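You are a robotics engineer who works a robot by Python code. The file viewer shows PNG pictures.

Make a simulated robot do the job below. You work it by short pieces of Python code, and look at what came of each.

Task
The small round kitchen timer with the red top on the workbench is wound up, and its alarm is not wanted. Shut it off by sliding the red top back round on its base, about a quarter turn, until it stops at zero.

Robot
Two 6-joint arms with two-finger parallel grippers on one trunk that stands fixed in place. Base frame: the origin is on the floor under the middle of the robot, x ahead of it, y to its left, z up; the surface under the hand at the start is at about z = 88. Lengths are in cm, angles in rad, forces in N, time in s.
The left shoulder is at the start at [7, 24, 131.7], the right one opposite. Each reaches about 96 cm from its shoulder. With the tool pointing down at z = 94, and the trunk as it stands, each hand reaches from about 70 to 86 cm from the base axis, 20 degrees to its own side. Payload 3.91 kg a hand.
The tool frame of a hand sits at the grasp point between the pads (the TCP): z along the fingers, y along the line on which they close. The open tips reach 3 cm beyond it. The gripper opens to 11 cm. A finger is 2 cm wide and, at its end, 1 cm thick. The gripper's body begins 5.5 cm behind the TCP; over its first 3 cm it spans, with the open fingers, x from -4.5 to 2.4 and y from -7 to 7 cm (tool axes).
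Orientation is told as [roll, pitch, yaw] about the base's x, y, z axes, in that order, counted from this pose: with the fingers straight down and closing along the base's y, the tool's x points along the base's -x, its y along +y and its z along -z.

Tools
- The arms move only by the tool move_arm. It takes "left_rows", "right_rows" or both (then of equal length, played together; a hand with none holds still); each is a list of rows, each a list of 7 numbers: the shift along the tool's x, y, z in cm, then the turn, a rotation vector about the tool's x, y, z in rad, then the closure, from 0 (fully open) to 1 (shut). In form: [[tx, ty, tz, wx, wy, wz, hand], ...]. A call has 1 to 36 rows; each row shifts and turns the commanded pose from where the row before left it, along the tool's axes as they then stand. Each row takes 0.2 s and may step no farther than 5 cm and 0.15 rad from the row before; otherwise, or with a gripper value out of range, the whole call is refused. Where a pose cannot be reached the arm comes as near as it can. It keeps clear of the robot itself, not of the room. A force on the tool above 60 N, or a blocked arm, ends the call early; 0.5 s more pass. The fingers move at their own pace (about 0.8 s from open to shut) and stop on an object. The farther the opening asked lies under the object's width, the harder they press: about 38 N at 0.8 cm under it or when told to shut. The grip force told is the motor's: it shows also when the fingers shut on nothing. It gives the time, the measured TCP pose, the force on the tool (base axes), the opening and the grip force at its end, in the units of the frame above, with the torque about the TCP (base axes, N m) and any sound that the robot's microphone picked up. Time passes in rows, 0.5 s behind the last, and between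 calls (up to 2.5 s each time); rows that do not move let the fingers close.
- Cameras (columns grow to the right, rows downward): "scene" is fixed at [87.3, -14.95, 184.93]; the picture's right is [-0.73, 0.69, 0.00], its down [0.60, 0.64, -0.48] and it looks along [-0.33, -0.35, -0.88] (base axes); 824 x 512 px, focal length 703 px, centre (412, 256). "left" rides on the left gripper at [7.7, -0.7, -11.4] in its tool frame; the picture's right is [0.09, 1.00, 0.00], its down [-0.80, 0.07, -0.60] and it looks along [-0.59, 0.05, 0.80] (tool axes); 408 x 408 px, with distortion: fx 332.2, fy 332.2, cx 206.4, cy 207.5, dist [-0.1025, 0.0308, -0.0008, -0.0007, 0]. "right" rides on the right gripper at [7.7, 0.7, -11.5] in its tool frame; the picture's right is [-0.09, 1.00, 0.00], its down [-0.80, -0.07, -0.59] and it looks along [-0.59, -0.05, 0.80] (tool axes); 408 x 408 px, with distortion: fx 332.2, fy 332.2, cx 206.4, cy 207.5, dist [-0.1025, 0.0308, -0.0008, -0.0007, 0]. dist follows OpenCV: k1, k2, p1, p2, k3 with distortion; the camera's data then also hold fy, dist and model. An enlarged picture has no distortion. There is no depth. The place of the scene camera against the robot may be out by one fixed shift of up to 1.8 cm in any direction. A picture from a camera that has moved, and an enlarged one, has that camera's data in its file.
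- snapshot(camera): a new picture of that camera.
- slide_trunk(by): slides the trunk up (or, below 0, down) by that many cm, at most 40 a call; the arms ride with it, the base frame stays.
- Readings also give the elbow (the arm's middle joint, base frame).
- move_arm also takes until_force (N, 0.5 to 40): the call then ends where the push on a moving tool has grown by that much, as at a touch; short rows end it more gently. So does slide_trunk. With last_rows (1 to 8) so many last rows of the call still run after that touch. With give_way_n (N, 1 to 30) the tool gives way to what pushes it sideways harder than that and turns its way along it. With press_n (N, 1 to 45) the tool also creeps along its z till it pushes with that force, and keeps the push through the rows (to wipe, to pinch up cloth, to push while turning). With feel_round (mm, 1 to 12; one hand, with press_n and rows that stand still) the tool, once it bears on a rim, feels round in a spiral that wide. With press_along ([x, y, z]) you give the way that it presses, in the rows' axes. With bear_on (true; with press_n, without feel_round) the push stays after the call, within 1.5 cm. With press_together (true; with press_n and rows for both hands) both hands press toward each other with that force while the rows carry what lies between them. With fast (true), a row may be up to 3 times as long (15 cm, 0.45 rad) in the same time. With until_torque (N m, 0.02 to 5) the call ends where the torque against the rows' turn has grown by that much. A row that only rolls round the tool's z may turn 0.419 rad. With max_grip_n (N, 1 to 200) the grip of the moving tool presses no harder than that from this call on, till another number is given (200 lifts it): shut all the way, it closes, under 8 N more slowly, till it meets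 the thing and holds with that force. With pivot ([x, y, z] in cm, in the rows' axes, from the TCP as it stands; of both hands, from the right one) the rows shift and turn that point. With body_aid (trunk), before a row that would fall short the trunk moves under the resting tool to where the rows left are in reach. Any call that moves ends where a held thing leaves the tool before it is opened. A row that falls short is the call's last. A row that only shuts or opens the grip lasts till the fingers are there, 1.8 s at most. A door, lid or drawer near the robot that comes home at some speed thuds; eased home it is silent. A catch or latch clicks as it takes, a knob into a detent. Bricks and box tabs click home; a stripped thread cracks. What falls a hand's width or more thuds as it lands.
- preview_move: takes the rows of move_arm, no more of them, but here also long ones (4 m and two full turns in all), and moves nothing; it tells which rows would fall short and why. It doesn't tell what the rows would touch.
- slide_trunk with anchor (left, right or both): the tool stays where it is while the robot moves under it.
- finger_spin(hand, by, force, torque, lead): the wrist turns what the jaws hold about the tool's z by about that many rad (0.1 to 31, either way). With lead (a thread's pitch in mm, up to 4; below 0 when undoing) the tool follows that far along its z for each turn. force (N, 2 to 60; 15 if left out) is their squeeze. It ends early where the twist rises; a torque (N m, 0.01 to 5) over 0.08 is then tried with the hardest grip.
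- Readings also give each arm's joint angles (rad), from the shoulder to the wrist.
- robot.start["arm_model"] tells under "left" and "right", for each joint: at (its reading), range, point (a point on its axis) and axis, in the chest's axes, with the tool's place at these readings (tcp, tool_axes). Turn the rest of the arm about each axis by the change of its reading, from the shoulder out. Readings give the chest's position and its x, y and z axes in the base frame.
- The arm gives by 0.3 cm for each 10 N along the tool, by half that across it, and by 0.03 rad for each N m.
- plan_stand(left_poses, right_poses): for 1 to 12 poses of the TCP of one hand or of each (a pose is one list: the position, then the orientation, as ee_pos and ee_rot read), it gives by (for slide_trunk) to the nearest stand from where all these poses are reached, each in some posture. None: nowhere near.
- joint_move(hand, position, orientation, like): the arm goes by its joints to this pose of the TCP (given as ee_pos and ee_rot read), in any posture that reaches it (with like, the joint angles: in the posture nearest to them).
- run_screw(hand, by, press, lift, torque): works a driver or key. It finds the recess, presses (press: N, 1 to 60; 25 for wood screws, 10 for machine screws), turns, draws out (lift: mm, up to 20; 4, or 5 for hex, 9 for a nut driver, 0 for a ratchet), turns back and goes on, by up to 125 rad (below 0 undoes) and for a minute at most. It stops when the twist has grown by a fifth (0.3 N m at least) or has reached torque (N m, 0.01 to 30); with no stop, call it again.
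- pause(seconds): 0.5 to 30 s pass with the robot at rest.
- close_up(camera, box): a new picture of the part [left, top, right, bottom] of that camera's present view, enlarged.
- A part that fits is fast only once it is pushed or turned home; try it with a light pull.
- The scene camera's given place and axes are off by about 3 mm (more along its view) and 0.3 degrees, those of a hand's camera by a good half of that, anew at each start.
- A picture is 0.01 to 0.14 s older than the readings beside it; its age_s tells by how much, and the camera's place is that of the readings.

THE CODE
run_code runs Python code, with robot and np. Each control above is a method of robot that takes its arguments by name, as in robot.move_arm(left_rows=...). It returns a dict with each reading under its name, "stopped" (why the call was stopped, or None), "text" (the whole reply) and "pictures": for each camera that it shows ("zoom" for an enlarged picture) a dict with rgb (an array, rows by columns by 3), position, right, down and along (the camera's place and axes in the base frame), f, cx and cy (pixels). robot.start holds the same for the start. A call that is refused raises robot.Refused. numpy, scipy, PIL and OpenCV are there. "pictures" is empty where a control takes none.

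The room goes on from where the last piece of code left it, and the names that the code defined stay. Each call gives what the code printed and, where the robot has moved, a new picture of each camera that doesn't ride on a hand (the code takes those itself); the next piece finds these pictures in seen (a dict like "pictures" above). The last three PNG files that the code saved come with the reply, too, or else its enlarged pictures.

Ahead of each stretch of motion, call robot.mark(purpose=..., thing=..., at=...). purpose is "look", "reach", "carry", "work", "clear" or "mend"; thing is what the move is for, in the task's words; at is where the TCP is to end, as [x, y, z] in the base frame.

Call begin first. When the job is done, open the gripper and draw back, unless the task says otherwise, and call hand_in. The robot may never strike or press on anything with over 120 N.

Request:
begin()

```text
The code runs in /workdir/runs/start0.
time: 0.0
left_ee_pos: [72.39, 23.96, 91.57]
left_ee_rot: [0.003, 0.003, 0.002]
left_wrist_force: [0.2, -0.1, -0.6]
left_moment: [0.0, 0.0, 0.03]
left_width: 10.98
left_grasp_force: 0.0
left_joint angles: [0.764, 0.0, 0.0, 1.066, 0.0, -1.829, 0.0]
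left_elbow: [36.62, 23.81, 103.73]
right_ee_pos: [38.11, -43.52, 116.69]
right_ee_rot: [0.003, 0.001, 0.0]
right_wrist_force: [0.3, -0.1, -0.2]
right_moment: [0.04, -0.03, -0.03]
right_width: 11.0
right_grasp_force: 0.1
right_joint angles: [0.047, 1.717, 0.0, 2.265, -1.429, 1.513, -2.454]
right_elbow: [8.84, -64.5, 137.98]
trunk travel left (down, up): [-81.2, 12.8]
chest position: [0.34, -0.08, 131.63]
chest axes: [[1.0, 0.0, -0.0028], [0.0, 1.0, 0.0014], [0.0028, -0.0014, 1.0]]
at 0 s; pictures: scene
```

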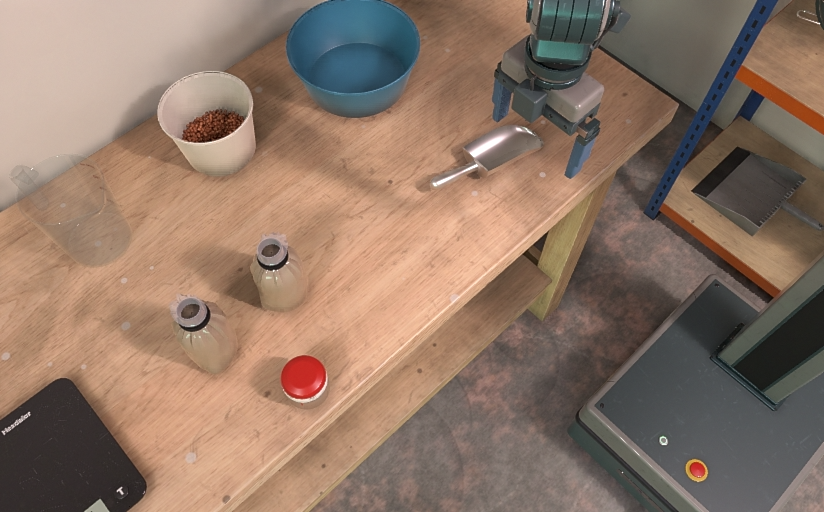

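```python
from PIL import Image
print(robot.start.keys())
print(robot.start['arm_model'])
p=robot.start['pictures']['scene']
print({k:v for k,v in p.items() if k!='rgb'})
z=robot.close_up(camera='scene', box=[264,340,344,420])
print(z['text'])
zz=z['pictures']['zoom']; print({k:v for k,v in zz.items() if k!='rgb'}, zz['rgb'].shape)
Image.fromarray(zz['rgb']).save('z0.png')
r=robot.snapshot(camera='right'); Image.fromarray(r['pictures']['right']['rgb']).save('r0.png')
l=robot.snapshot(camera='left'); Image.fromarray(l['pictures']['left']['rgb']).save('l0.png')
print(r['text'])
```

```text
dict_keys(['stopped', 'text', 'time', 'left_ee_pos', 'left_ee_rot', 'left_wrist_force', 'left_moment', 'left_width', 'left_grasp_force', 'left_joint angles', 'left_elbow', 'right_ee_pos', 'right_ee_rot', 'right_wrist_force', 'right_moment', 'right_width', 'right_grasp_force', 'right_joint angles', 'right_elbow', 'trunk travel left (down, up)', 'chest position', 'chest axes', 'pictures', 'arm_model'])
{'left': {'at': [0.76445, 0.00052, 0.0, 1.0664, 0.00035, -1.82911, -0.0007], 'range': [[-1.15192, 2.96706], [-0.40143, 2.56563], [0.0, 0.0], [0.03491, 2.51327], [-2.86234, 2.86234], [-2.00713, 2.00713], [-3.00197, 3.00197]], 'point': [[6.63, 16.76, 0.07], [6.63, 24.18, 0.06], [15.17, 24.17, -8.8], [36.53, 24.16, -28.07], [48.17, 24.17, -27.0], [71.81, 24.18, -20.64], [71.84, 24.17, -26.14]], 'axis': [[0.0, -1.0, 0.0014], [0.7198, 0.0009, 0.6942], [0.0, 0.0, 0.0], [0.0003, -1.0, 0.001], [-0.9656, -0.0006, -0.2599], [0.0003, -1.0, 0.0013], [-0.0046, 0.0013, 1.0]], 'slides': [False, False, False, False, False, False, False], 'tcp': [71.9, 24.16, -39.64], 'tool_axes': [[-1.0, 0.0004, -0.0046], [0.0004, 1.0, -0.0013], [0.0046, -0.0013, -1.0]]}, 'right': {'at': [0.048, 1.71705, 0.0, 2.26526, -1.42908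, 1.51285, -2.45411], 'range': [[-1.15192, 2.96706], [-0.40143, 2.56563], [0.0, 0.0], [0.03491, 2.51327], [-2.86234, 2.86234], [-2.00713, 2.00713], [-3.00197, 3.00197]], 'point': [[6.63, -16.4, 0.11], [6.63, -23.82, 0.12], [6.54, -35.99, 1.93], [8.32, -64.38, 6.25], [18.48, -58.6, 5.9], [37.39, -43.11, 4.56], [37.41, -43.11, -0.94]], 'axis': [[0.0, -1.0, 0.0014], [-0.9987, -0.0001, -0.0508], [0.0, 0.0, 0.0], [-0.0502, 0.1471, 0.9878], [0.7722, 0.6331, -0.055], [-0.6342, 0.7732, -0.0045], [0.0051, -0.0016, -1.0]], 'slides': [False, False, False, False, False, False, False], 'tcp': [37.48, -43.14, -14.44], 'tool_axes': [[-1.0, 0.0005, -0.0051], [0.0005, 1.0, -0.0016], [0.0051, -0.0016, -1.0]]}}
{'position': array([ 87.3 , -14.95, 184.93]), 'right': array([-0.7267,  0.687 ,  0.    ]), 'down': array([ 0.6028,  0.6377, -0.4795]), 'along': array([-0.3294, -0.3485, -0.8775]), 'f': 703.4, 'cx': 412.0, 'cy': 256.0, 'age_s': 0.035}
6.40 times; it has an f, cx and cy of its own
{'position': array([ 87.3 , -14.95, 184.93]), 'right': array([-0.7267,  0.687 ,  0.    ]), 'down': array([ 0.6028,  0.6377, -0.4795]), 'along': array([-0.3294, -0.3485, -0.8775]), 'f': 4501.5, 'cx': 1103.2, 'cy': -537.6, 'age_s': 0.035} (512, 824, 3)
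taken
at 0 s; pictures: z0.png, r0.png, l0.png
```

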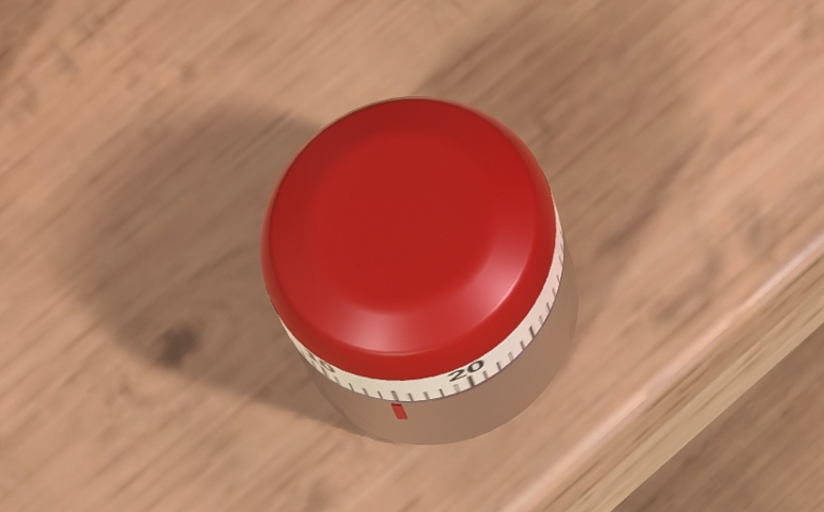

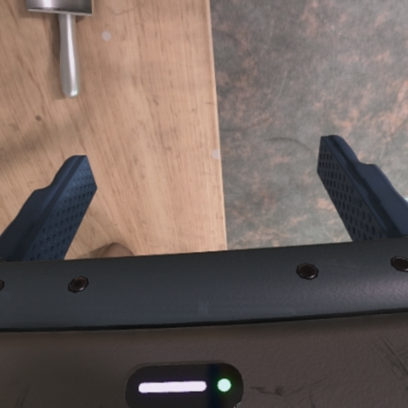

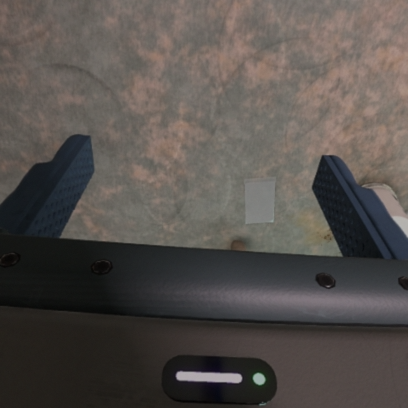

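```python
import cv2
from scipy.optimize import least_squares
def ray(p,u,v):
    if 'dist' in p and p.get('dist') is not None:
        K=np.array([[p['f'],0,p['cx']],[0,p.get('fy',p['f']),p['cy']],[0,0,1.]])
        x,y=cv2.undistortPoints(np.array([[[u,v]]],float),K,np.array(p['dist'],float))[0,0]
    else:
        x,y=(u-p['cx'])/p['f'],(v-p['cy'])/p['f']
    return np.array(p['along'])+x*np.array(p['right'])+y*np.array(p['down'])
def atz(p,u,v,z):
    d=ray(p,u,v); o=np.array(p['position']); return o+d*(z-o[2])/d[2]
def proj(p,P):
    P=np.atleast_2d(P)-np.array(p['position'])
    c=np.stack([P@p['right'],P@p['down'],P@p['along']],1)
    if 'dist' in p and p.get('dist') is not None:
        K=np.array([[p['f'],0,p['cx']],[0,p.get('fy',p['f']),p['cy']],[0,0,1.]])
        return cv2.projectPoints(c,np.zeros(3),np.zeros(3),K,np.array(p['dist'],float))[0][:,0]
    return np.stack([p['cx']+p['f']*c[:,0]/c[:,2],p['cy']+p['f']*c[:,1]/c[:,2]],1)
z0=zz
im=Image.fromarray(z0['rgb']).crop((240,80,600,460)).resize((1080,1140),Image.LANCZOS); im.save('a.png')
b=robot.close_up(camera='scene', box=[150,220,370,420])['pictures']['zoom']; Image.fromarray(b['rgb']).save('b.png'); zb=b
print(atz(p,212,350,88),atz(p,282,288,88))
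for z_ in (100,102,104,106,108): print(z_,atz(p,190,310,z_),atz(p,271,249,z_))
print(atz(z0,428,444,88))
```

```text
[ 82.95381444 -62.16191068  88.        ] [ 69.22812396 -63.07019366  88.        ]
100 [ 82.3053868  -62.91519593 100.        ] [ 68.83649467 -62.88360949 100.        ]
102 [ 82.42300397 -61.78567289 102.        ] [ 69.27128816 -61.75483027 102.        ]
104 [ 82.54062115 -60.65614985 104.        ] [ 69.70608164 -60.62605106 104.        ]
106 [ 82.65823832 -59.52662681 106.        ] [ 70.14087513 -59.49727184 106.        ]
108 [ 82.77585549 -58.39710377 108.        ] [ 70.57566861 -58.36849262 108.        ]
[ 78.52036919 -45.79286868  88.        ]
at 0 s; pictures: a.png, b.png
```

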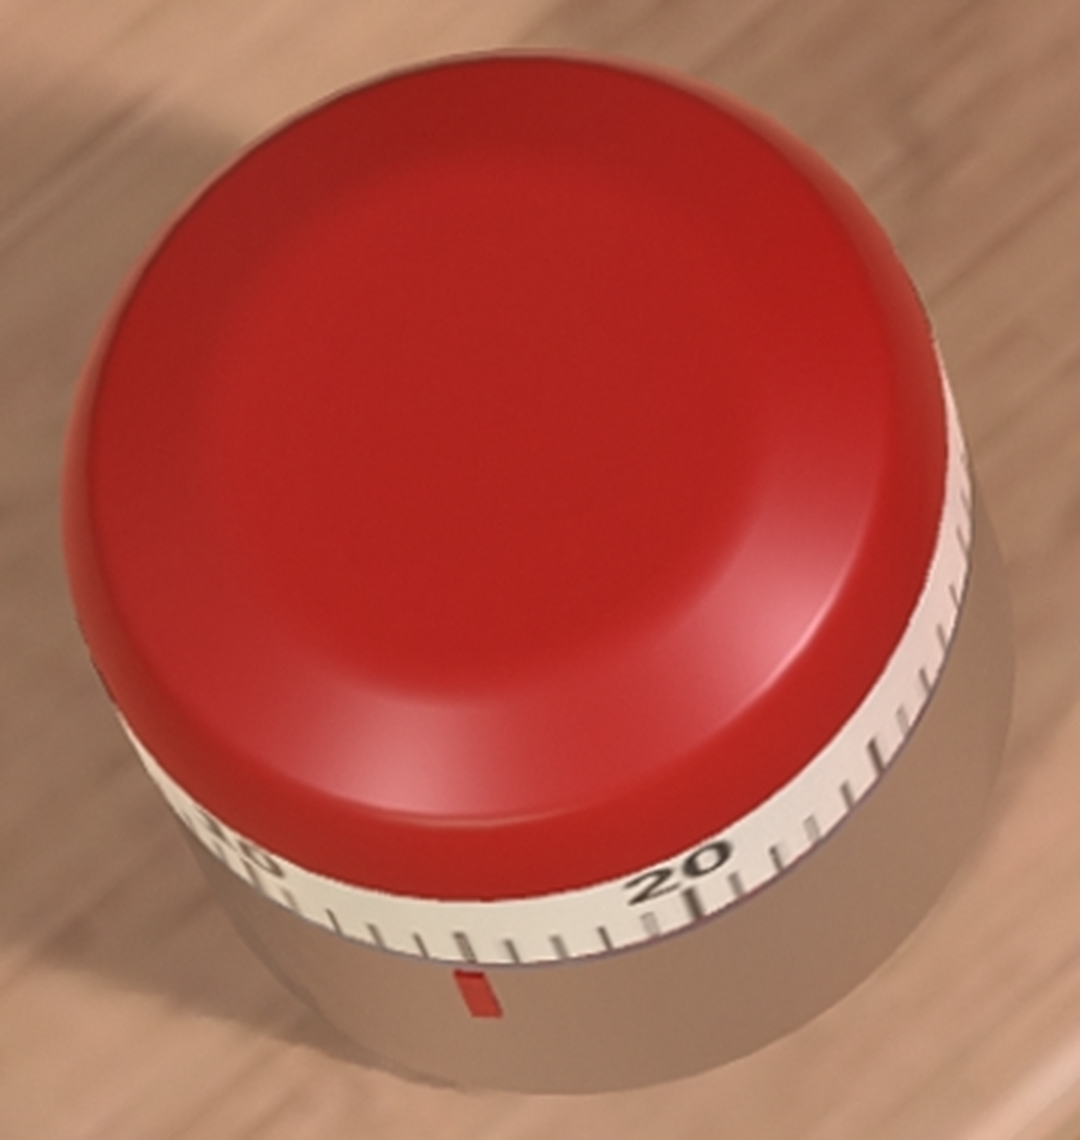

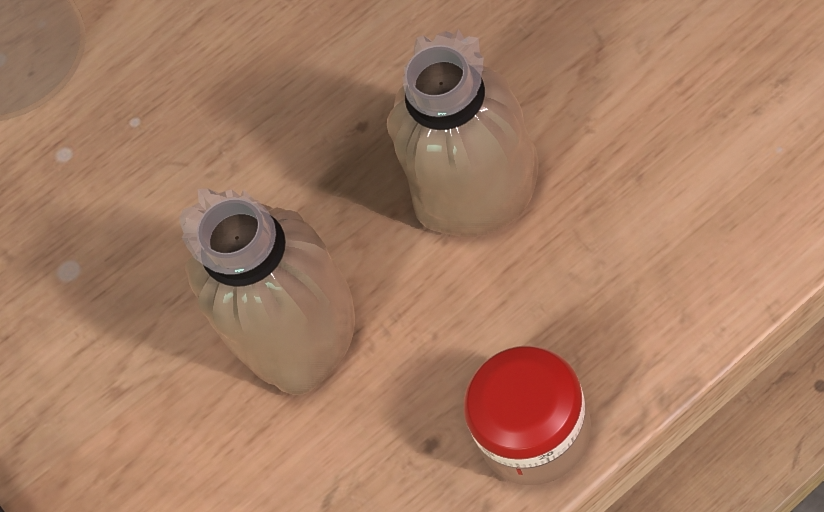

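```python
def A(pts): return np.array(pts,float)/3+[240,80]
bottom=A([(330,1025),(400,1066),(480,1089),(560,1095),(650,1085),(750,1050),(850,987),(930,905),(990,800),(1014,700)])
seam=A([(220,868),(290,918),(380,952),(470,966),(560,965),(650,944),(750,897),(850,815),(920,715),(965,600)])
bandtop=A([(140,748),(200,812),(290,868),(380,895),(470,901),(560,893),(650,866),(750,810),(850,715),(915,600),(946,480)])
shoulder=A([(250,752),(350,808),(450,826),(560,815),(680,765),(780,680),(850,570),(885,440),(105,520),(150,640)])
flat=A([(440,700),(560,680),(680,590),(755,450),(740,290),(650,185),(520,155),(380,185),(260,290),(210,440),(245,580),(330,665)])
def res(x,zt=88):
    cx,cy,R,h1,h2=x; out=[]
    for pts,h in((bottom,0),(seam,h1),(bandtop,h2)):
        for u,v in pts:
            P=atz(z0,u,v,zt+h); out.append(np.hypot(P[0]-cx,P[1]-cy)-R)
    return out
s=least_squares(res,[77,-48,3,2,3]); print(s.x,np.std(s.fun))
cx,cy,R,h1,h2=s.x
for pts in (shoulder,flat):
    s2=least_squares(lambda x:[np.hypot(*(atz(z0,u,v,88+x[1])[:2]-[cx,cy]))-x[0] for u,v in pts],[2,5]); print(s2.x,np.std(s2.fun))
for n,(u,v) in dict(mark=(468,970),t15=(468,962),t20=(698,920),t25=(885,775),t10=(260,897)).items():
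    P=atz(z0,*A([(u,v)])[0],88+h1); print(n,np.degrees(np.arctan2(P[1]-cy,P[0]-cx)))
# cross-check between scene and right camera
rp=r['pictures']['right']; print({k:v for k,v in rp.items() if k!='rgb'})
def tri(obs):
    M=np.zeros((3,3));bb=np.zeros(3)
    for q,u,v in obs:
        d=ray(q,u,v);d/=np.linalg.norm(d);Q=np.eye(3)-np.outer(d,d);M+=Q;bb+=Q@q['position']
    X=np.linalg.solve(M,bb); return X,[ (proj(q,X)[0]-[u,v]).round(1) for q,u,v in obs]
print(atz(rp,105.5,36,88),atz(p,542.5,175,88))
print(atz(rp,216,154,88),atz(p,454,298,88))
for yaw in (0,-0.8,-1.57,-2.2,-2.8,0.8,1.57):
    print(yaw, robot.plan_stand(right_poses=[[cx,cy,94.5,0,0,yaw]])['text'])
print(robot.plan_stand(left_poses=[[cx-1,cy+1,89.6,0,-1.3,-0.8]])['text'])
```

```text
[ 76.3909717  -48.12616765   3.17738103   3.10002518   4.68849898] 0.009864696752387962
[2.74065565 5.07250165] 0.020355374133086083
[1.97550715 5.62028748] 0.04272071512588324
mark 42.71795435329858
t15 42.56587231100645
t20 72.8927528787498
t25 103.1508982292888
t10 13.370670211825264
{'position': array([ 30.36, -42.82, 128.17]), 'right': array([8.670e-02, 9.963e-01, 2.000e-04]), 'down': array([ 0.8021, -0.07  ,  0.5932]), 'along': array([ 0.5909, -0.0513, -0.8051]), 'f': 332.2, 'cx': 206.4, 'cy': 207.5, 'fy': 332.2, 'dist': array([-0.1025,  0.0308, -0.0008, -0.0007,  0.    ]), 'model': 'radial', 'age_s': 0.029}
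[ 35.21179695 -54.52012606  88.        ] [ 24.39521124 -49.66267897  88.        ]
[ 51.04700139 -43.31571426  88.        ] [ 51.27227452 -43.76830119  88.        ]
0 by: None
-0.8 by: None
-1.57 by: None
-2.2 by: None
-2.8 by: None
0.8 by: None
1.57 by: None
by: None
at 0 s; pictures: scene
```

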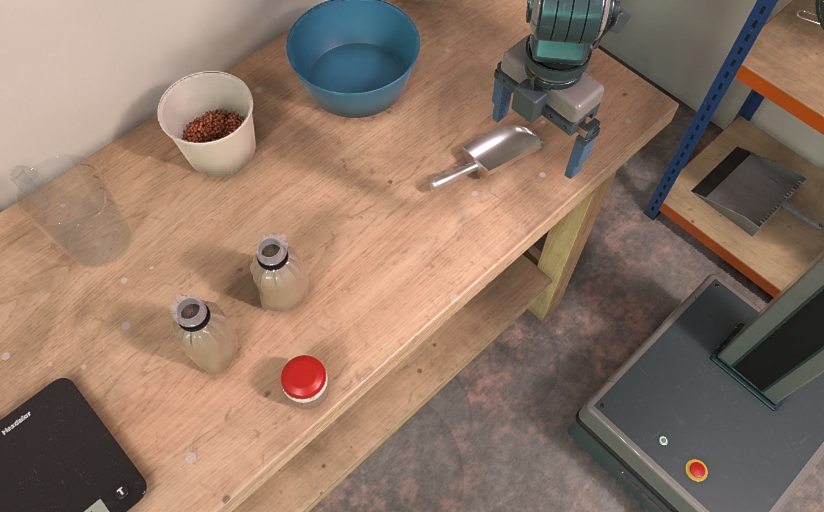

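```python
from scipy.spatial.transform import Rotation as Rot
R0=np.diag([-1.,1,-1])
def Rm(rpy): return Rot.from_euler('xyz',rpy).as_matrix()@R0
def rpy(R): return Rot.from_matrix(R@R0).as_euler('xyz')
def rows_from(poses,p0,Rs,grip):
    rows=[];pc=np.array(p0,float);Rc=Rs
    for i,(P,Rn) in enumerate(poses):
        g=grip[i] if hasattr(grip,'__len__') else grip
        rows.append([*(Rc.T@(np.array(P)-pc)),*Rot.from_matrix(Rc.T@Rn).as_rotvec(),g]); pc=np.array(P,float);Rc=Rn
    return [[float(a) for a in r_] for r_ in rows]
P0=np.array(robot.start['right_ee_pos']);Rs=Rm(robot.start['right_ee_rot'])
for x in (60,66,70,72,74,76.4):
    print(x,robot.plan_stand(right_poses=[[x,cy,94.5,0,0,0]]))
for yaw in (0,-0.8,-1.57,-2.4,0.8):
    o=robot.preview_move(right_rows=rows_from([([cx,cy,103],Rm([0,0,yaw])),([cx,cy,94.5],Rm([0,0,yaw])),([cx,cy,94.5],Rm([0,0,yaw+1.7]))],P0,Rs,0))
    print(yaw,o['text'])
```

```text
60 {'stopped': None, 'text': 'by: 0.0', 'by': 0.0, 'pictures': {}}
66 {'stopped': None, 'text': 'by: 0.0', 'by': 0.0, 'pictures': {}}
70 {'stopped': None, 'text': 'by: -10.0', 'by': -10.0, 'pictures': {}}
72 {'stopped': None, 'text': 'by: -10.0', 'by': -10.0, 'pictures': {}}
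74 {'stopped': None, 'text': 'by: -10.0', 'by': -10.0, 'pictures': {}}
76.4 {'stopped': None, 'text': 'by: None', 'by': None, 'pictures': {}}
0 right hand would fall short: row 1, 2, 3 (row 1: joint 2, 6 at its end (1 is at the shoulder); short by 21.3 cm and 0.0 rad; another posture of the arm reaches the last pose; with body_aid the robot looks for a place from which the rows are in reach)
-0.8 right hand would fall short: row 1, 2, 3 (row 1: joint 2 at its end (1 is at the shoulder); short by 20.0 cm and 0.384 rad; another posture of the arm reaches the last pose; with body_aid the robot looks for a place from which the rows are in reach)
-1.57 right hand would fall short: row 1, 2, 3 (row 1: joint 2 at its end (1 is at the shoulder); short by 19.9 cm and 0.768 rad; another posture of the arm reaches the last pose; with body_aid the robot looks for a place from which the rows are in reach)
-2.4 right hand would fall short: row 1, 2, 3 (row 1: joint 2 at its end (1 is at the shoulder); short by 19.7 cm and 1.152 rad; another posture of the arm reaches the last pose; with body_aid the robot looks for a place from which the rows are in reach)
0.8 right hand would fall short: row 1, 2, 3 (row 1: joint 6 at its end (1 is at the shoulder); short by 28.6 cm and 0.576 rad; another posture of the arm reaches the last pose; with body_aid the robot looks for a place from which the rows are in reach)
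at 0 s; pictures: scene
```

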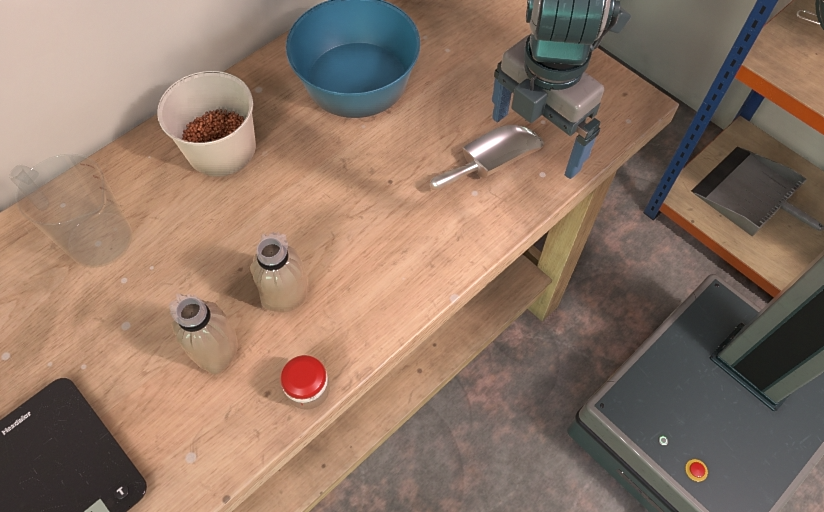

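```python
AM=robot.start['arm_model']
CH=np.array(robot.start['chest position']);CA=np.array(robot.start['chest axes']).T
def fk(q,side='right',dz=0):
    m=AM[side];Rt=np.eye(3);t=np.zeros(3);pts=[]
    for i in range(7):
        a=np.array(m['axis'][i],float);pt=np.array(m['point'][i],float)
        pts.append(Rt@pt+t)
        if np.linalg.norm(a)<.5: continue
        Ri=Rot.from_rotvec(a/np.linalg.norm(a)*(q[i]-m['at'][i])).as_matrix()
        t=t+Rt@(pt-Ri@pt);Rt=Rt@Ri
    W=lambda v:CH+[0,0,dz]+CA@v
    return W(Rt@np.array(m['tcp'])+t),CA@Rt@np.array(m['tool_axes']).T,[W(v) for v in pts]
idx=[0,1,3,4,5,6]
def ik(P,Rd,q0,side='right',dz=0):
    rg=np.array(AM[side]['range'])[idx]
    def f(x):
        q=np.zeros(7);q[idx]=x;a,b,_=fk(q,side,dz)
        return np.r_[a-P,30*Rot.from_matrix(b.T@Rd).as_rotvec()]
    s=least_squares(f,np.clip(np.array(q0)[idx],rg[:,0]+1e-3,rg[:,1]-1e-3),bounds=(rg[:,0],rg[:,1]))
    q=np.zeros(7);q[idx]=s.x;return q,np.linalg.norm(s.fun)
qs=np.array(robot.start['right_joint angles']);print(fk(qs)[0])
rng=np.random.default_rng(0)
rg=np.array(AM['right']['range'])
for dz in (0,-5,-10,-15):
  for zt in (103,94.5):
    sols=[]
    for k in range(14):
        q,e=ik(np.array([cx,cy,zt]),Rm([0,0,-1.57]),rng.uniform(rg[:,0],rg[:,1]),dz=dz)
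        if e<0.05 and not any(np.abs(q-s_).max()<.05 for s_ in sols): sols.append(q)
    for q in sols: print(dz,zt,q.round(2),fk(q,dz=dz)[2][3].round(1))
```

```text
[ 37.76800829 -43.20683332 116.99424904]
0 103 [ 1.11  0.35  0.    0.66  0.16 -1.79  1.29] [ 42.3 -38.  116.2]
0 94.5 [ 1.08  0.33  0.    0.48  0.16 -1.58  1.28] [ 42.  -37.4 115.1]
-5 103 [ 1.15  0.35  0.    0.7   0.15 -1.88  1.29] [ 42.9 -38.1 113. ]
-5 94.5 [ 1.08  0.34  0.    0.61  0.16 -1.71  1.29] [ 42.  -37.8 110.4]
-10 103 [ 1.22  0.36  0.    0.72  0.13 -1.95  1.28] [ 43.7 -38.2 110.4]
-10 94.5 [ 1.12  0.35  0.    0.68  0.16 -1.82  1.29] [ 42.5 -38.  106.7]
-15 94.5 [ 1.17  0.36  0.    0.71  0.14 -1.9   1.29] [ 43.2 -38.2 103.6]
at 0 s; pictures: none, as the robot has not moved
```

```python
yaw0=-0.52
Ppre=np.array([76.2,-47.7,102.])
qg,e=ik(Ppre,Rm([0,0,yaw0]),[1.1,.35,0,.66,.16,-1.8,0.2]);print(qg.round(3),e)
for s_ in np.linspace(0,1,15):
    a,b_,pts=fk(qs+(qg-qs)*s_)
    print(round(s_,2),'tip',(a+3*b_[:,2]).round(1),'cam',(a+b_@[7.7,.7,-11.5]).round(1),'wrist',pts[5].round(1),'elbow',pts[3].round(1))
c1=robot.close_up(camera='scene', box=[400,40,640,320])['pictures']['zoom'];Image.fromarray(c1['rgb']).save('c1.png')
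c2=robot.close_up(camera='right', box=[0,0,260,260])['pictures']['zoom'];Image.fromarray(c2['rgb']).save('c2.png')
```

```text
[ 1.083  0.345  0.     0.677  0.163 -1.782  0.247] 3.3651866664793096e-14
0.0 tip [ 37.8 -43.2 114. ] cam [ 30.1 -42.5 128.5] wrist [ 37.8 -43.2 136. ] elbow [  8.7 -64.5 137.8]
0.07 tip [ 44.7 -39.9 116.5] cam [ 34.4 -41.3 129.3] wrist [ 39.8 -46.8 136.8] elbow [  8.7 -64.9 133.9]
0.14 tip [ 51.6 -38.5 121.7] cam [ 39.3 -41.2 132.2] wrist [ 41.6 -50.4 137.2] elbow [  9.3 -64.9 130.1]
0.21 tip [ 57.8 -39.8 128.5] cam [ 43.9 -43.2 136.5] wrist [ 43.3 -54.  137.1] elbow [ 10.5 -64.5 126.4]
0.29 tip [ 62.8 -44.3 135.4] cam [ 47.7 -47.8 140.8] wrist [ 45.  -57.2 136.4] elbow [ 12.2 -63.7 123. ]
0.36 tip [ 66.3 -51.3 140.9] cam [ 50.4 -54.4 143.7] wrist [ 46.9 -60.1 135.2] elbow [ 14.4 -62.5 119.9]
0.43 tip [ 68.6 -59.9 143.4] cam [ 52.3 -62.  143.9] wrist [ 49.1 -62.3 133.6] elbow [ 17.  -61.  117.2]
0.5 tip [ 70.1 -68.6 142.4] cam [ 53.8 -68.9 140.9] wrist [ 51.6 -63.9 131.6] elbow [ 19.9 -59.1 115. ]
0.57 tip [ 71.4 -75.8 137.8] cam [ 55.3 -73.6 135.3] wrist [ 54.4 -64.5 129.4] elbow [ 23.1 -56.9 113.3]
0.64 tip [ 72.8 -80.  130.4] cam [ 57.3 -75.  128.1] wrist [ 57.7 -64.3 127.2] elbow [ 26.5 -54.3 112.2]
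0.71 tip [ 74.4 -80.2 121.4] cam [ 59.7 -72.8 121.1] wrist [ 61.3 -63.  125.2] elbow [ 29.9 -51.5 111.7]
0.79 tip [ 76.  -76.4 112.5] cam [ 62.5 -67.5 115.5] wrist [ 65.1 -60.7 123.4] elbow [ 33.2 -48.4 111.8]
0.86 tip [ 77.1 -68.9 105.2] cam [ 65.2 -60.1 112.4] wrist [ 68.9 -57.3 122.1] elbow [ 36.4 -45.  112.4]
0.93 tip [ 77.3 -58.8 100.6] cam [ 67.7 -51.7 111.8] wrist [ 72.7 -52.9 121.2] elbow [ 39.4 -41.5 113.7]
1.0 tip [ 76.2 -47.7  99. ] cam [ 69.9 -43.3 113.5] wrist [ 76.2 -47.7 121. ] elbow [ 42.  -37.8 115.4]
at 0 s; pictures: c1.png, c2.png
```

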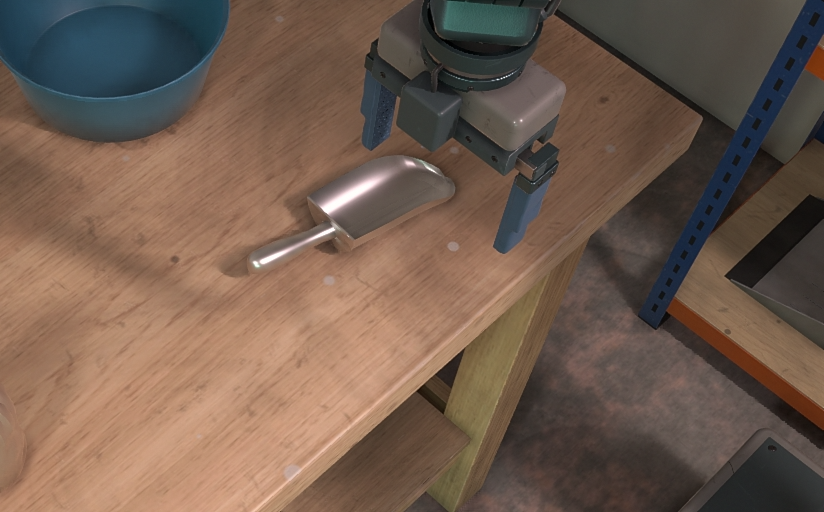

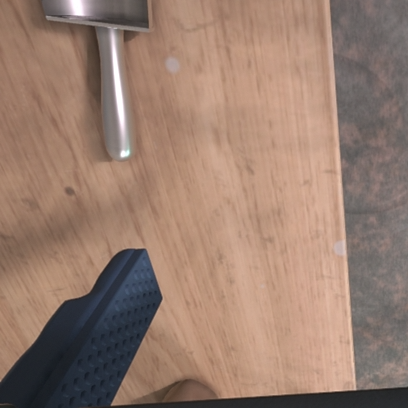

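```python
for a_,b_ in (((329.5,280.5),(172.5,65)),((175,259.5),(69.5,191)),((291,472),(339,248))):
    print(tri([(c1,*a_),(c2,*b_)]), atz(c1,*a_,88).round(2), atz(c2,*b_,88).round(2))
for sy in(-1,1):
    print([proj(c1,P0+Rs@[sx,sy*yy,3])[0].round(0) for sx in(-1,1) for yy in (5.5,6.5)])
print('wall',atz(p,0,210,88),atz(p,285,32,88),'jug',atz(p,100,238,88),'cup',atz(p,220,150,88),'bowl',atz(p,355,85,88))
for P in ([76.2,-47.7,111],[75,-46,111],[74,-45,110],[76,-46,112],[77,-44,111]):
    P=np.array(P,float);q,e=ik(P,Rm([0,0,yaw0]),qg)
    T=np.array([fk(qs+(q-qs)*s_)[0] for s_ in np.linspace(0,1,30)])
    d=(P-P0)/np.linalg.norm(P-P0);dev=np.linalg.norm(np.cross(T-P0,d),axis=1).max()
    print(P,q.round(2),round(e,3),dev.round(1))
```

```text
(array([ 35.25197964, -54.66456322,  87.96014304]), [array([1.8, 1.4]), array([-2.8,  0.9])]) [ 35.28 -54.87  88.  ] [ 35.2  -54.44  88.  ]
(array([ 43.83098156, -66.01515284,  87.80801382]), [array([1.2, 1.8]), array([-2.6,  0.5])]) [ 43.86 -66.15  88.  ] [ 43.74 -65.67  88.  ]
(array([ 51.20276743, -43.58633622,  87.87349098]), [array([2.3, 1.3]), array([-2.3,  1. ])]) [ 51.3  -43.77  88.  ] [ 51.05 -43.37  88.  ]
[array([380., 158.]), array([370., 150.]), array([399., 143.]), array([389., 135.])]
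[array([500., 252.]), array([511., 261.]), array([519., 235.]), array([531., 244.])]
wall [  93.80975142 -105.74616682   88.        ] [  35.12311461 -105.3023223    88.        ] jug [ 84.78041008 -89.95776036  88.        ] cup [ 60.59144352 -91.04107636  88.        ] bowl [ 34.17404984 -86.18267243  88.        ]
[ 76.2 -47.7 111. ] [ 1.18  0.35  0.    0.74  0.14 -1.94  0.24] 0.0 39.7
[ 75. -46. 111.] [ 1.12  0.34  0.    0.87  0.16 -2.01  0.28] 0.0 38.7
[ 74. -45. 110.] [ 1.07  0.34  0.    0.92  0.18 -2.01  0.3 ] 0.692 38.4
[ 76. -46. 112.] [ 1.17  0.33  0.    0.8   0.14 -1.99  0.27] 0.0 39.2
[ 77. -44. 111.] [ 1.17  0.3   0.    0.77  0.12 -1.96  0.29] 0.0 39.9
at 0 s; pictures: none, as the robot has not moved
```

```python
Pab=[76.2,-47.7,111.]
qg,e=ik(np.array(Pab),Rm([0,0,yaw0]),qg)
robot.mark(purpose='reach',thing='red top of the kitchen timer',at=Pab)
try:
    o=robot.joint_move(hand='right',position=Pab,orientation=[0,0,yaw0],like=[float(v) for v in qg])
    print(o['text'])
    h1p=robot.snapshot(camera='right')['pictures']['right'];Image.fromarray(h1p['rgb']).save('h1.png')
    u,v=proj(h1p,[76.25,-47.7,91])[0]
    hz1=robot.close_up(camera='right',box=[int(u-50),max(0,int(v-50)),int(u+50),max(0,int(v-50))+100])['pictures']['zoom'];Image.fromarray(hz1['rgb']).resize((1224,1224),Image.LANCZOS).save('hz1.png')
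except robot.Refused as ex: print('refused',ex)
```

```text
time: 6.8
left_ee_pos: [72.39, 23.95, 91.56]
left_ee_rot: [0.003, 0.003, 0.002]
left_wrist_force: [0.2, 0.0, -0.7]
left_moment: [-0.01, 0.05, 0.0]
left_width: 10.98
left_grasp_force: 0.1
left_joint angles: [0.761, 0.0, 0.0, 1.072, -0.002, -1.829, 0.0]
left_elbow: [36.69, 24.13, 103.75]
right_ee_pos: [76.2, -47.8, 110.94]
right_ee_rot: [0.002, 0.003, -0.515]
right_wrist_force: [-0.4, 0.5, -0.6]
right_moment: [0.0, 0.02, -0.02]
right_width: 11.0
right_grasp_force: 0.2
right_joint angles: [1.157, 0.356, 0.0, 0.791, 0.155, -1.965, 0.248]
right_elbow: [42.98, -38.4, 118.37]
trunk travel left (down, up): [-81.2, 12.8]
chest position: [0.55, -0.15, 131.81]
chest axes: [[1.0, 0.0, -0.0041], [0.0, 1.0, 0.0008], [0.0041, -0.0008, 1.0]]
at 7 s; pictures: scene, h1.png, hz1.png
```

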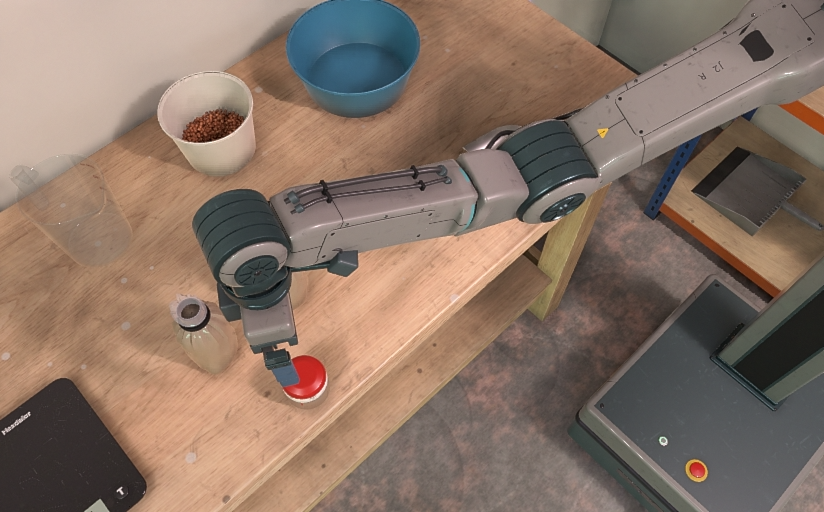

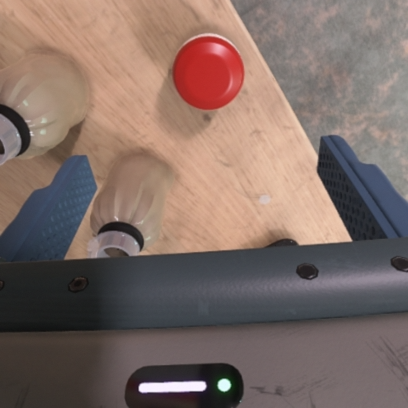

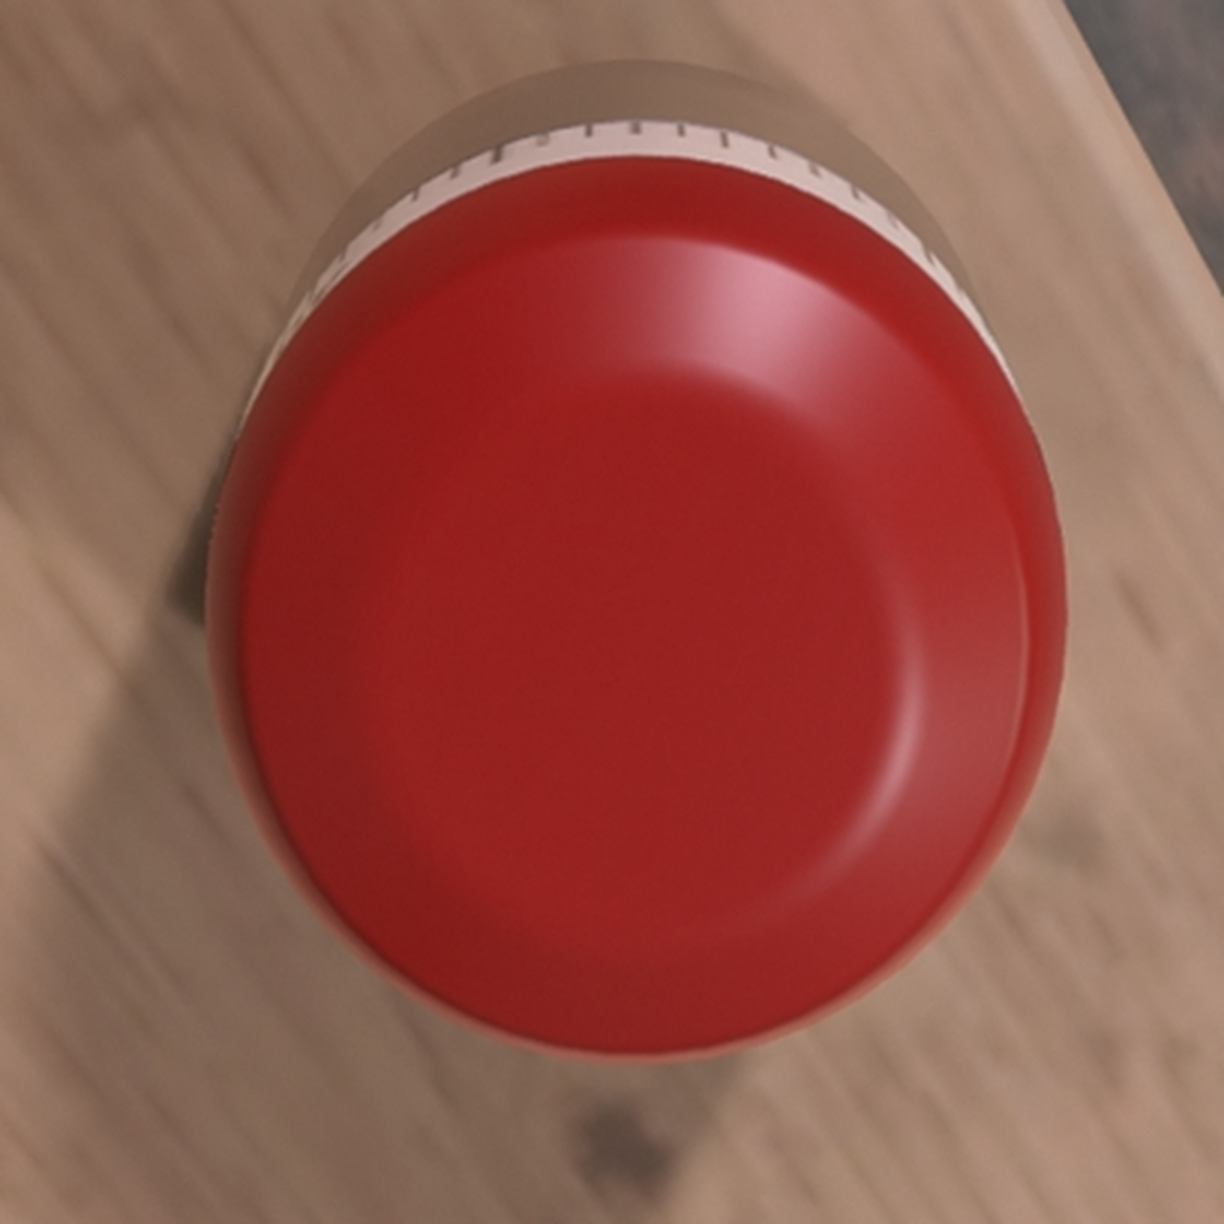

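```python
B=lambda pts:np.array(pts,float)/3
bot1=B([(330,240),(400,158),(480,100),(560,70),(640,60),(720,68),(800,103),(880,168),(940,245)])
seam1=B([(330,272),(400,200),(480,153),(560,128),(640,120),(720,128),(800,155),(880,204),(950,275)])
bt1=B([(270,378),(330,298),(400,234),(480,188),(560,164),(640,156),(720,164),(800,190),(880,238),(950,305),(1010,392)])
sh1=B([(640,232),(760,250),(880,320),(970,430),(1020,540),(1027,660),(1000,790),(244,600),(270,470),(340,355),(480,258)])
def fit(q,sets,zt=88):
    def res(x):
        out=[]
        for pts,h in zip(sets,(0,x[3],x[4])):
            for u,v in pts:
                P=atz(q,u,v,zt+h); out.append(np.hypot(P[0]-x[0],P[1]-x[1])-x[2])
        return out
    s=least_squares(res,[76,-48,3,3,4]);return s.x.round(3),np.std(s.fun)
print(fit(hz1,(bot1,seam1,bt1)))
x1=fit(hz1,(bot1,seam1,bt1))[0]
s2=least_squares(lambda x:[np.hypot(*(atz(hz1,u,v,88+x[1])[:2]-x1[:2]))-x[0] for u,v in sh1],[2,5]); print(s2.x,np.std(s2.fun))
print('knot',tri([(z0,176,346),(hz1,628/3,1147/3)]),atz(z0,176,346,88),atz(hz1,628/3,1147/3,88))
print('spot',tri([(p,191.5,458),(h1p,264.5,200)]),atz(p,191.5,458,88),atz(h1p,264.5,200,88))
Pc=np.array(o['right_ee_pos']);Rc=Rm(o['right_ee_rot'])
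print(robot.preview_move(right_rows=rows_from([([*x1[:2],94.],Rm([0,0,yaw0])),([*x1[:2],94.],Rm([0,0,yaw0+1.8]))],Pc,Rc,0))['text'])
```

```text
(array([ 75.979, -47.373,   3.076,   2.8  ,   4.434]), np.float64(0.016477749148767526))
[2.81627488 5.59030077] 0.0365435158378993
knot (array([ 81.01383973, -51.12789466,  87.56721142]), [array([15.1,  7.8]), array([-7., 12.])]) [ 81.17529553 -51.34596031  88.        ] [ 80.69647266 -50.6733966   88.        ]
spot (array([ 94.08987563, -51.16371405,  87.71870432]), [array([1.3, 1. ]), array([-1.2,  1.4])]) [ 94.12806334 -51.30123572  88.        ] [ 93.78291266 -50.87161313  88.        ]
every row is in reach
at 7 s; pictures: scene
```

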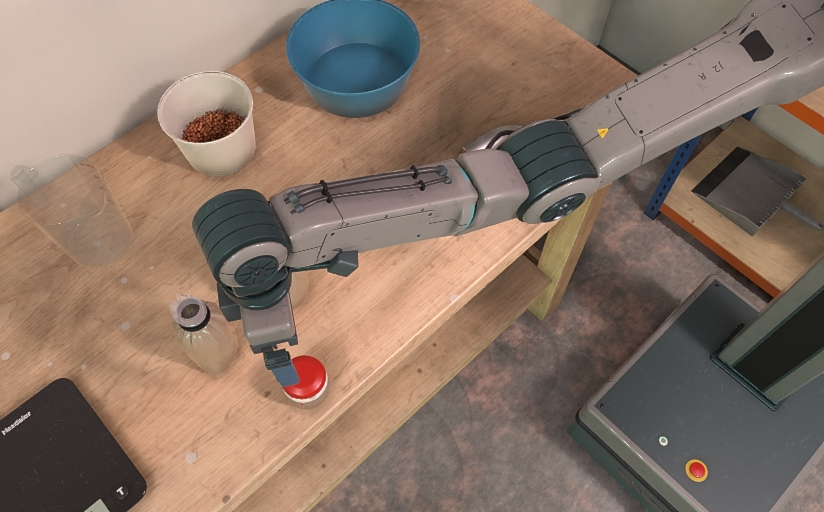

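```python
def line(Pa,Ra,Pb,Rb,n):
    rv=Rot.from_matrix(Ra.T@Rb).as_rotvec();out=[]
    for i in range(1,n+1):
        s_=0.5-0.5*np.cos(np.pi*i/n);out.append((Pa+(np.array(Pb)-Pa)*s_,Ra@Rot.from_rotvec(rv*s_).as_matrix()))
    return out
T1=np.array([76.03,-47.42,97.5])
robot.mark(purpose='reach',thing='red top of the kitchen timer',at=T1.tolist())
o=robot.move_arm(right_rows=rows_from(line(Pc,Rc,T1,Rm([0,0,yaw0]),8),Pc,Rc,np.linspace(0.03,0.22,8)))
print(o['text'])
h2p=robot.snapshot(camera='right')['pictures']['right'];Image.fromarray(h2p['rgb']).save('h2.png')
u,v=proj(h2p,[76.0,-47.4,91.5])[0]
hz2=robot.close_up(camera='right',box=[int(u-85),int(v-85),int(u+85),int(v+85)])['pictures']['zoom'];Image.fromarray(hz2['rgb']).resize((1224,1224),Image.LANCZOS).save('hz2.png')
```

```text
time: 8.8
left_ee_pos: [72.4, 23.96, 91.55]
left_ee_rot: [0.003, 0.003, 0.002]
left_wrist_force: [0.2, 0.8, -1.2]
left_moment: [-0.01, 0.0, 0.02]
left_width: 10.98
left_grasp_force: 0.1
left_joint angles: [0.761, 0.0, 0.0, 1.07, -0.002, -1.829, 0.0]
left_elbow: [36.69, 24.13, 103.75]
right_ee_pos: [76.01, -47.24, 97.45]
right_ee_rot: [-0.003, -0.005, -0.523]
right_wrist_force: [-0.3, 0.8, -0.4]
right_moment: [-0.02, 0.03, 0.01]
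right_width: 8.59
right_grasp_force: 0.0
right_joint angles: [1.016, 0.337, 0.0, 0.693, 0.171, -1.724, 0.262]
right_elbow: [40.87, -37.52, 113.32]
right joints allow a turn about the tool's z of: [2.618, -3.142]
trunk travel left (down, up): [-81.2, 12.8]
chest position: [0.55, -0.14, 131.81]
chest axes: [[1.0, 0.0, -0.0042], [0.0, 1.0, 0.0008], [0.0042, -0.0008, 1.0]]
at 9 s; pictures: scene, h2.png, hz2.png
```

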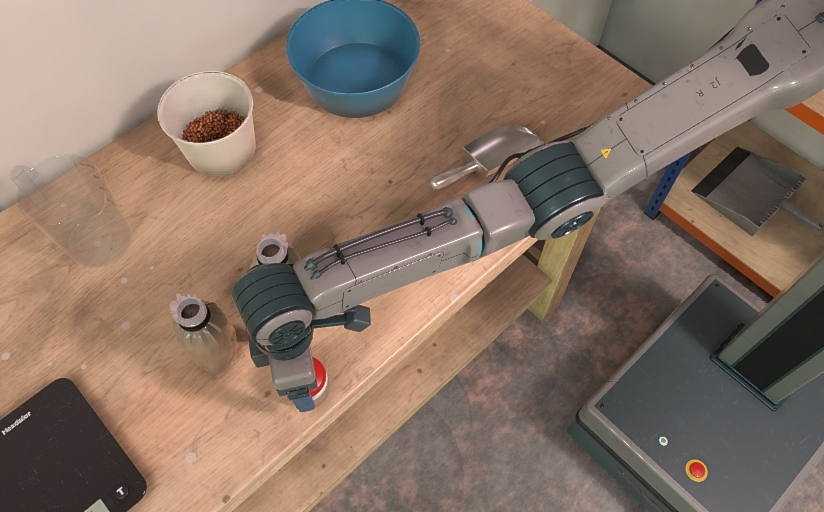

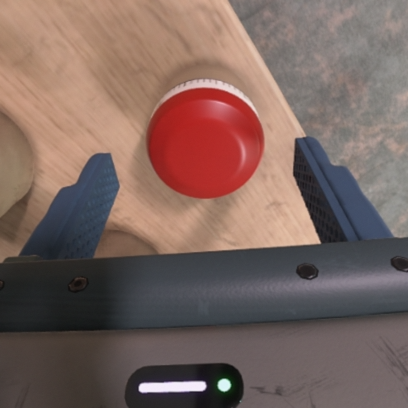

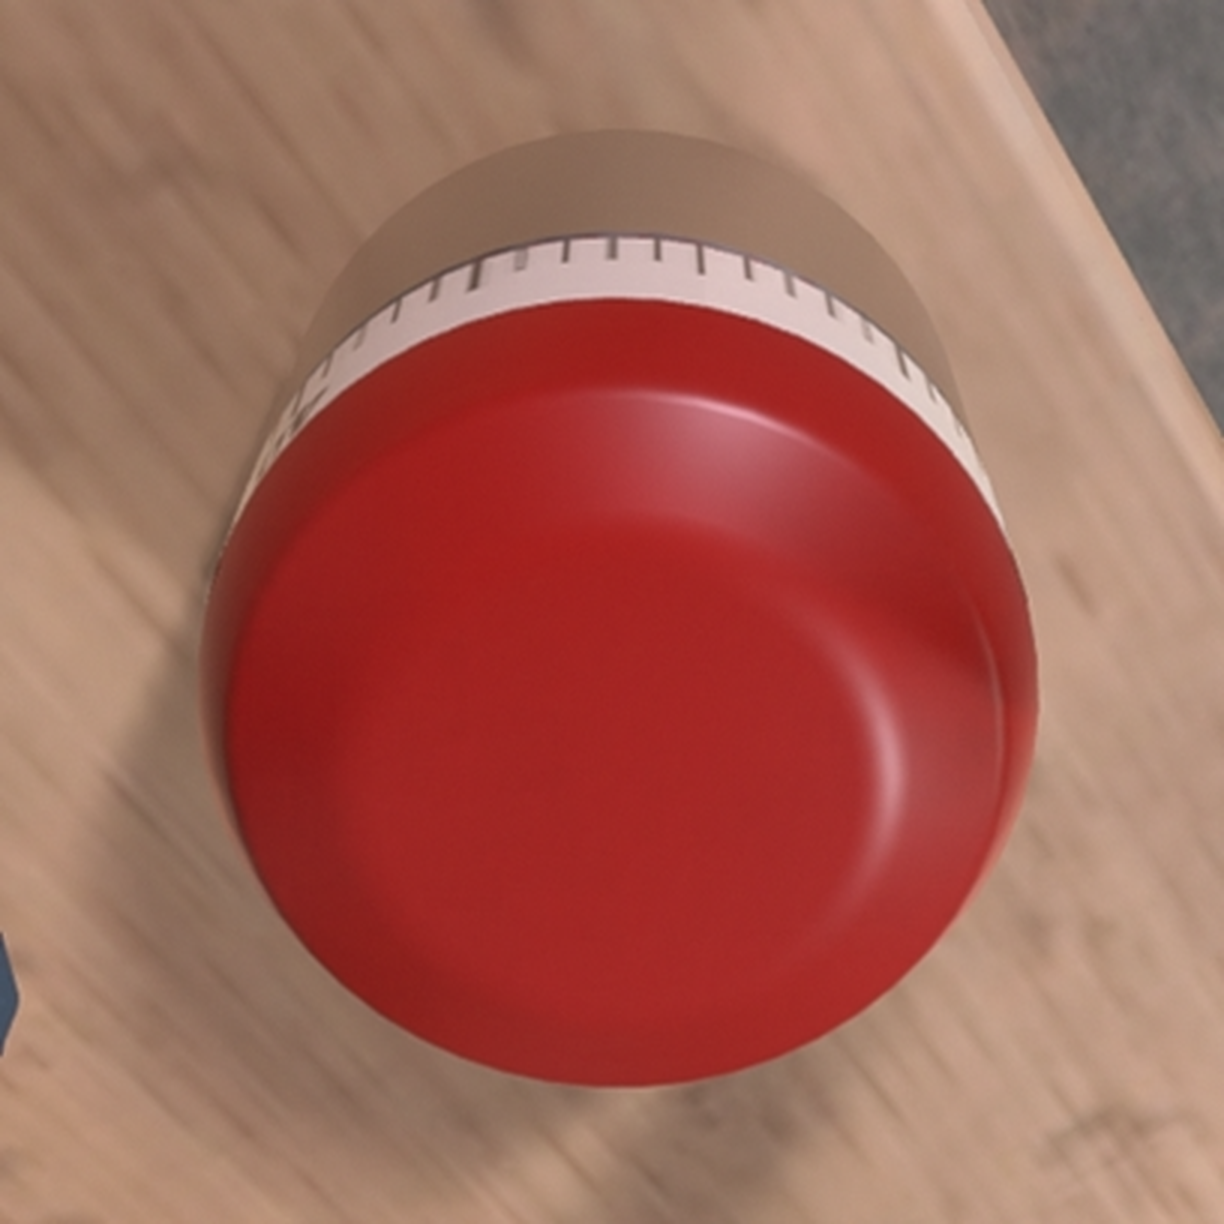

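```python
bot2=B([(335,280),(390,213),(460,166),(540,137),(620,129),(700,137),(780,168),(850,218),(910,290)])
seam2=B([(320,360),(400,296),(478,258),(566,237),(612,234),(700,241),(790,271),(866,316),(930,380)])
bt2=B([(250,505),(300,436),(380,367),(460,325),(540,303),(620,298),(700,305),(780,331),(860,378),(930,440),(990,520)])
sh2=B([(640,392),(740,405),(810,438),(930,540),(985,640),(1000,720),(230,720),(250,610),(330,495),(450,418),(540,396)])
for zt in (87.6,88,88.3): print(zt,fit(hz1,(bot1,seam1,bt1),zt),fit(hz2,(bot2,seam2,bt2),zt))
x2=fit(hz2,(bot2,seam2,bt2))[0]
s2=least_squares(lambda x:[np.hypot(*(atz(hz2,u,v,88+x[1])[:2]-x2[:2]))-x[0] for u,v in sh2],[2,5]); print(s2.x,np.std(s2.fun))
Pc=np.array(o['right_ee_pos']);Rc=Rm(o['right_ee_rot'])
for sy in(-1,1): print([proj(h2p,Pc+Rc@[sx,sy*o['right_width']/2,3])[0].round(1) for sx in(-1,1)])
```

```text
87.6 (array([ 76.052, -47.421,   3.111,   2.833,   4.486]), np.float64(0.01666896178756883)) (array([ 76.246, -47.528,   3.187,   3.209,   4.861]), np.float64(0.012459948500729186))
88 (array([ 75.979, -47.373,   3.076,   2.8  ,   4.434]), np.float64(0.016477749148767526)) (array([ 76.123, -47.439,   3.128,   3.149,   4.77 ]), np.float64(0.012226943386173179))
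88.3 (array([ 75.924, -47.337,   3.049,   2.776,   4.396]), np.float64(0.016334339669665444)) (array([ 76.031, -47.372,   3.083,   3.104,   4.702]), np.float64(0.012052189550257716))
[2.82156853 5.67500634] 0.015774171753470668
[array([125.3, 181.4]), array([116.1, 146.5])]
[array([292.4, 168.9]), array([294.9, 132.1])]
at 9 s; pictures: none, as the robot has not moved
```

```python
T2=np.array([76.1,-47.45,94.5])
robot.mark(purpose='reach',thing='red top of the kitchen timer',at=T2.tolist())
rows=rows_from(line(Pc,Rc,T2,Rm([0,0,yaw0]),4),Pc,Rc,[0.24,0.27,0.30,0.34])+[[0,0,0,0,0,0,0.40],[0,0,0,0,0,0,0.46],[0,0,0,0,0,0,1.0]]
o=robot.move_arm(right_rows=rows)
print(o['text'])
h3p=robot.snapshot(camera='right')['pictures']['right'];Image.fromarray(h3p['rgb']).resize((816,816),Image.LANCZOS).save('h3.png')
z3=robot.close_up(camera='scene', box=[264,340,344,420])['pictures']['zoom'];Image.fromarray(z3['rgb']).save('z3.png')
```

```text
time: 11.7
left_ee_pos: [72.39, 23.94, 91.56]
left_ee_rot: [0.003, 0.003, 0.002]
left_wrist_force: [0.7, -0.5, 0.8]
left_mean force: [0.01, -0.04, 0.42]
left_moment: [0.0, 0.01, 0.0]
left_width: 10.98
left_grasp_force: 0.1
left_joint angles: [0.761, 0.0, 0.0, 1.07, -0.002, -1.829, 0.0]
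left_elbow: [36.69, 24.13, 103.75]
right_ee_pos: [76.12, -47.52, 94.66]
right_ee_rot: [0.001, 0.002, -0.521]
right_wrist_force: [-0.8, -1.2, -0.1]
right_mean force: [0.04, 0.03, 0.18]
right_moment: [0.02, -0.02, 0.0]
right_width: 6.06
right_grasp_force: 37.4
right_joint angles: [1.023, 0.333, 0.0, 0.597, 0.173, -1.642, 0.248]
right_elbow: [41.16, -37.5, 113.18]
right joints allow a turn about the tool's z of: [2.618, -3.142]
trunk travel left (down, up): [-81.2, 12.8]
chest position: [0.53, -0.15, 131.81]
chest axes: [[1.0, -0.0001, -0.004], [0.0001, 1.0, 0.0008], [0.004, -0.0008, 1.0]]
at 12 s; pictures: scene, h3.png, z3.png
```

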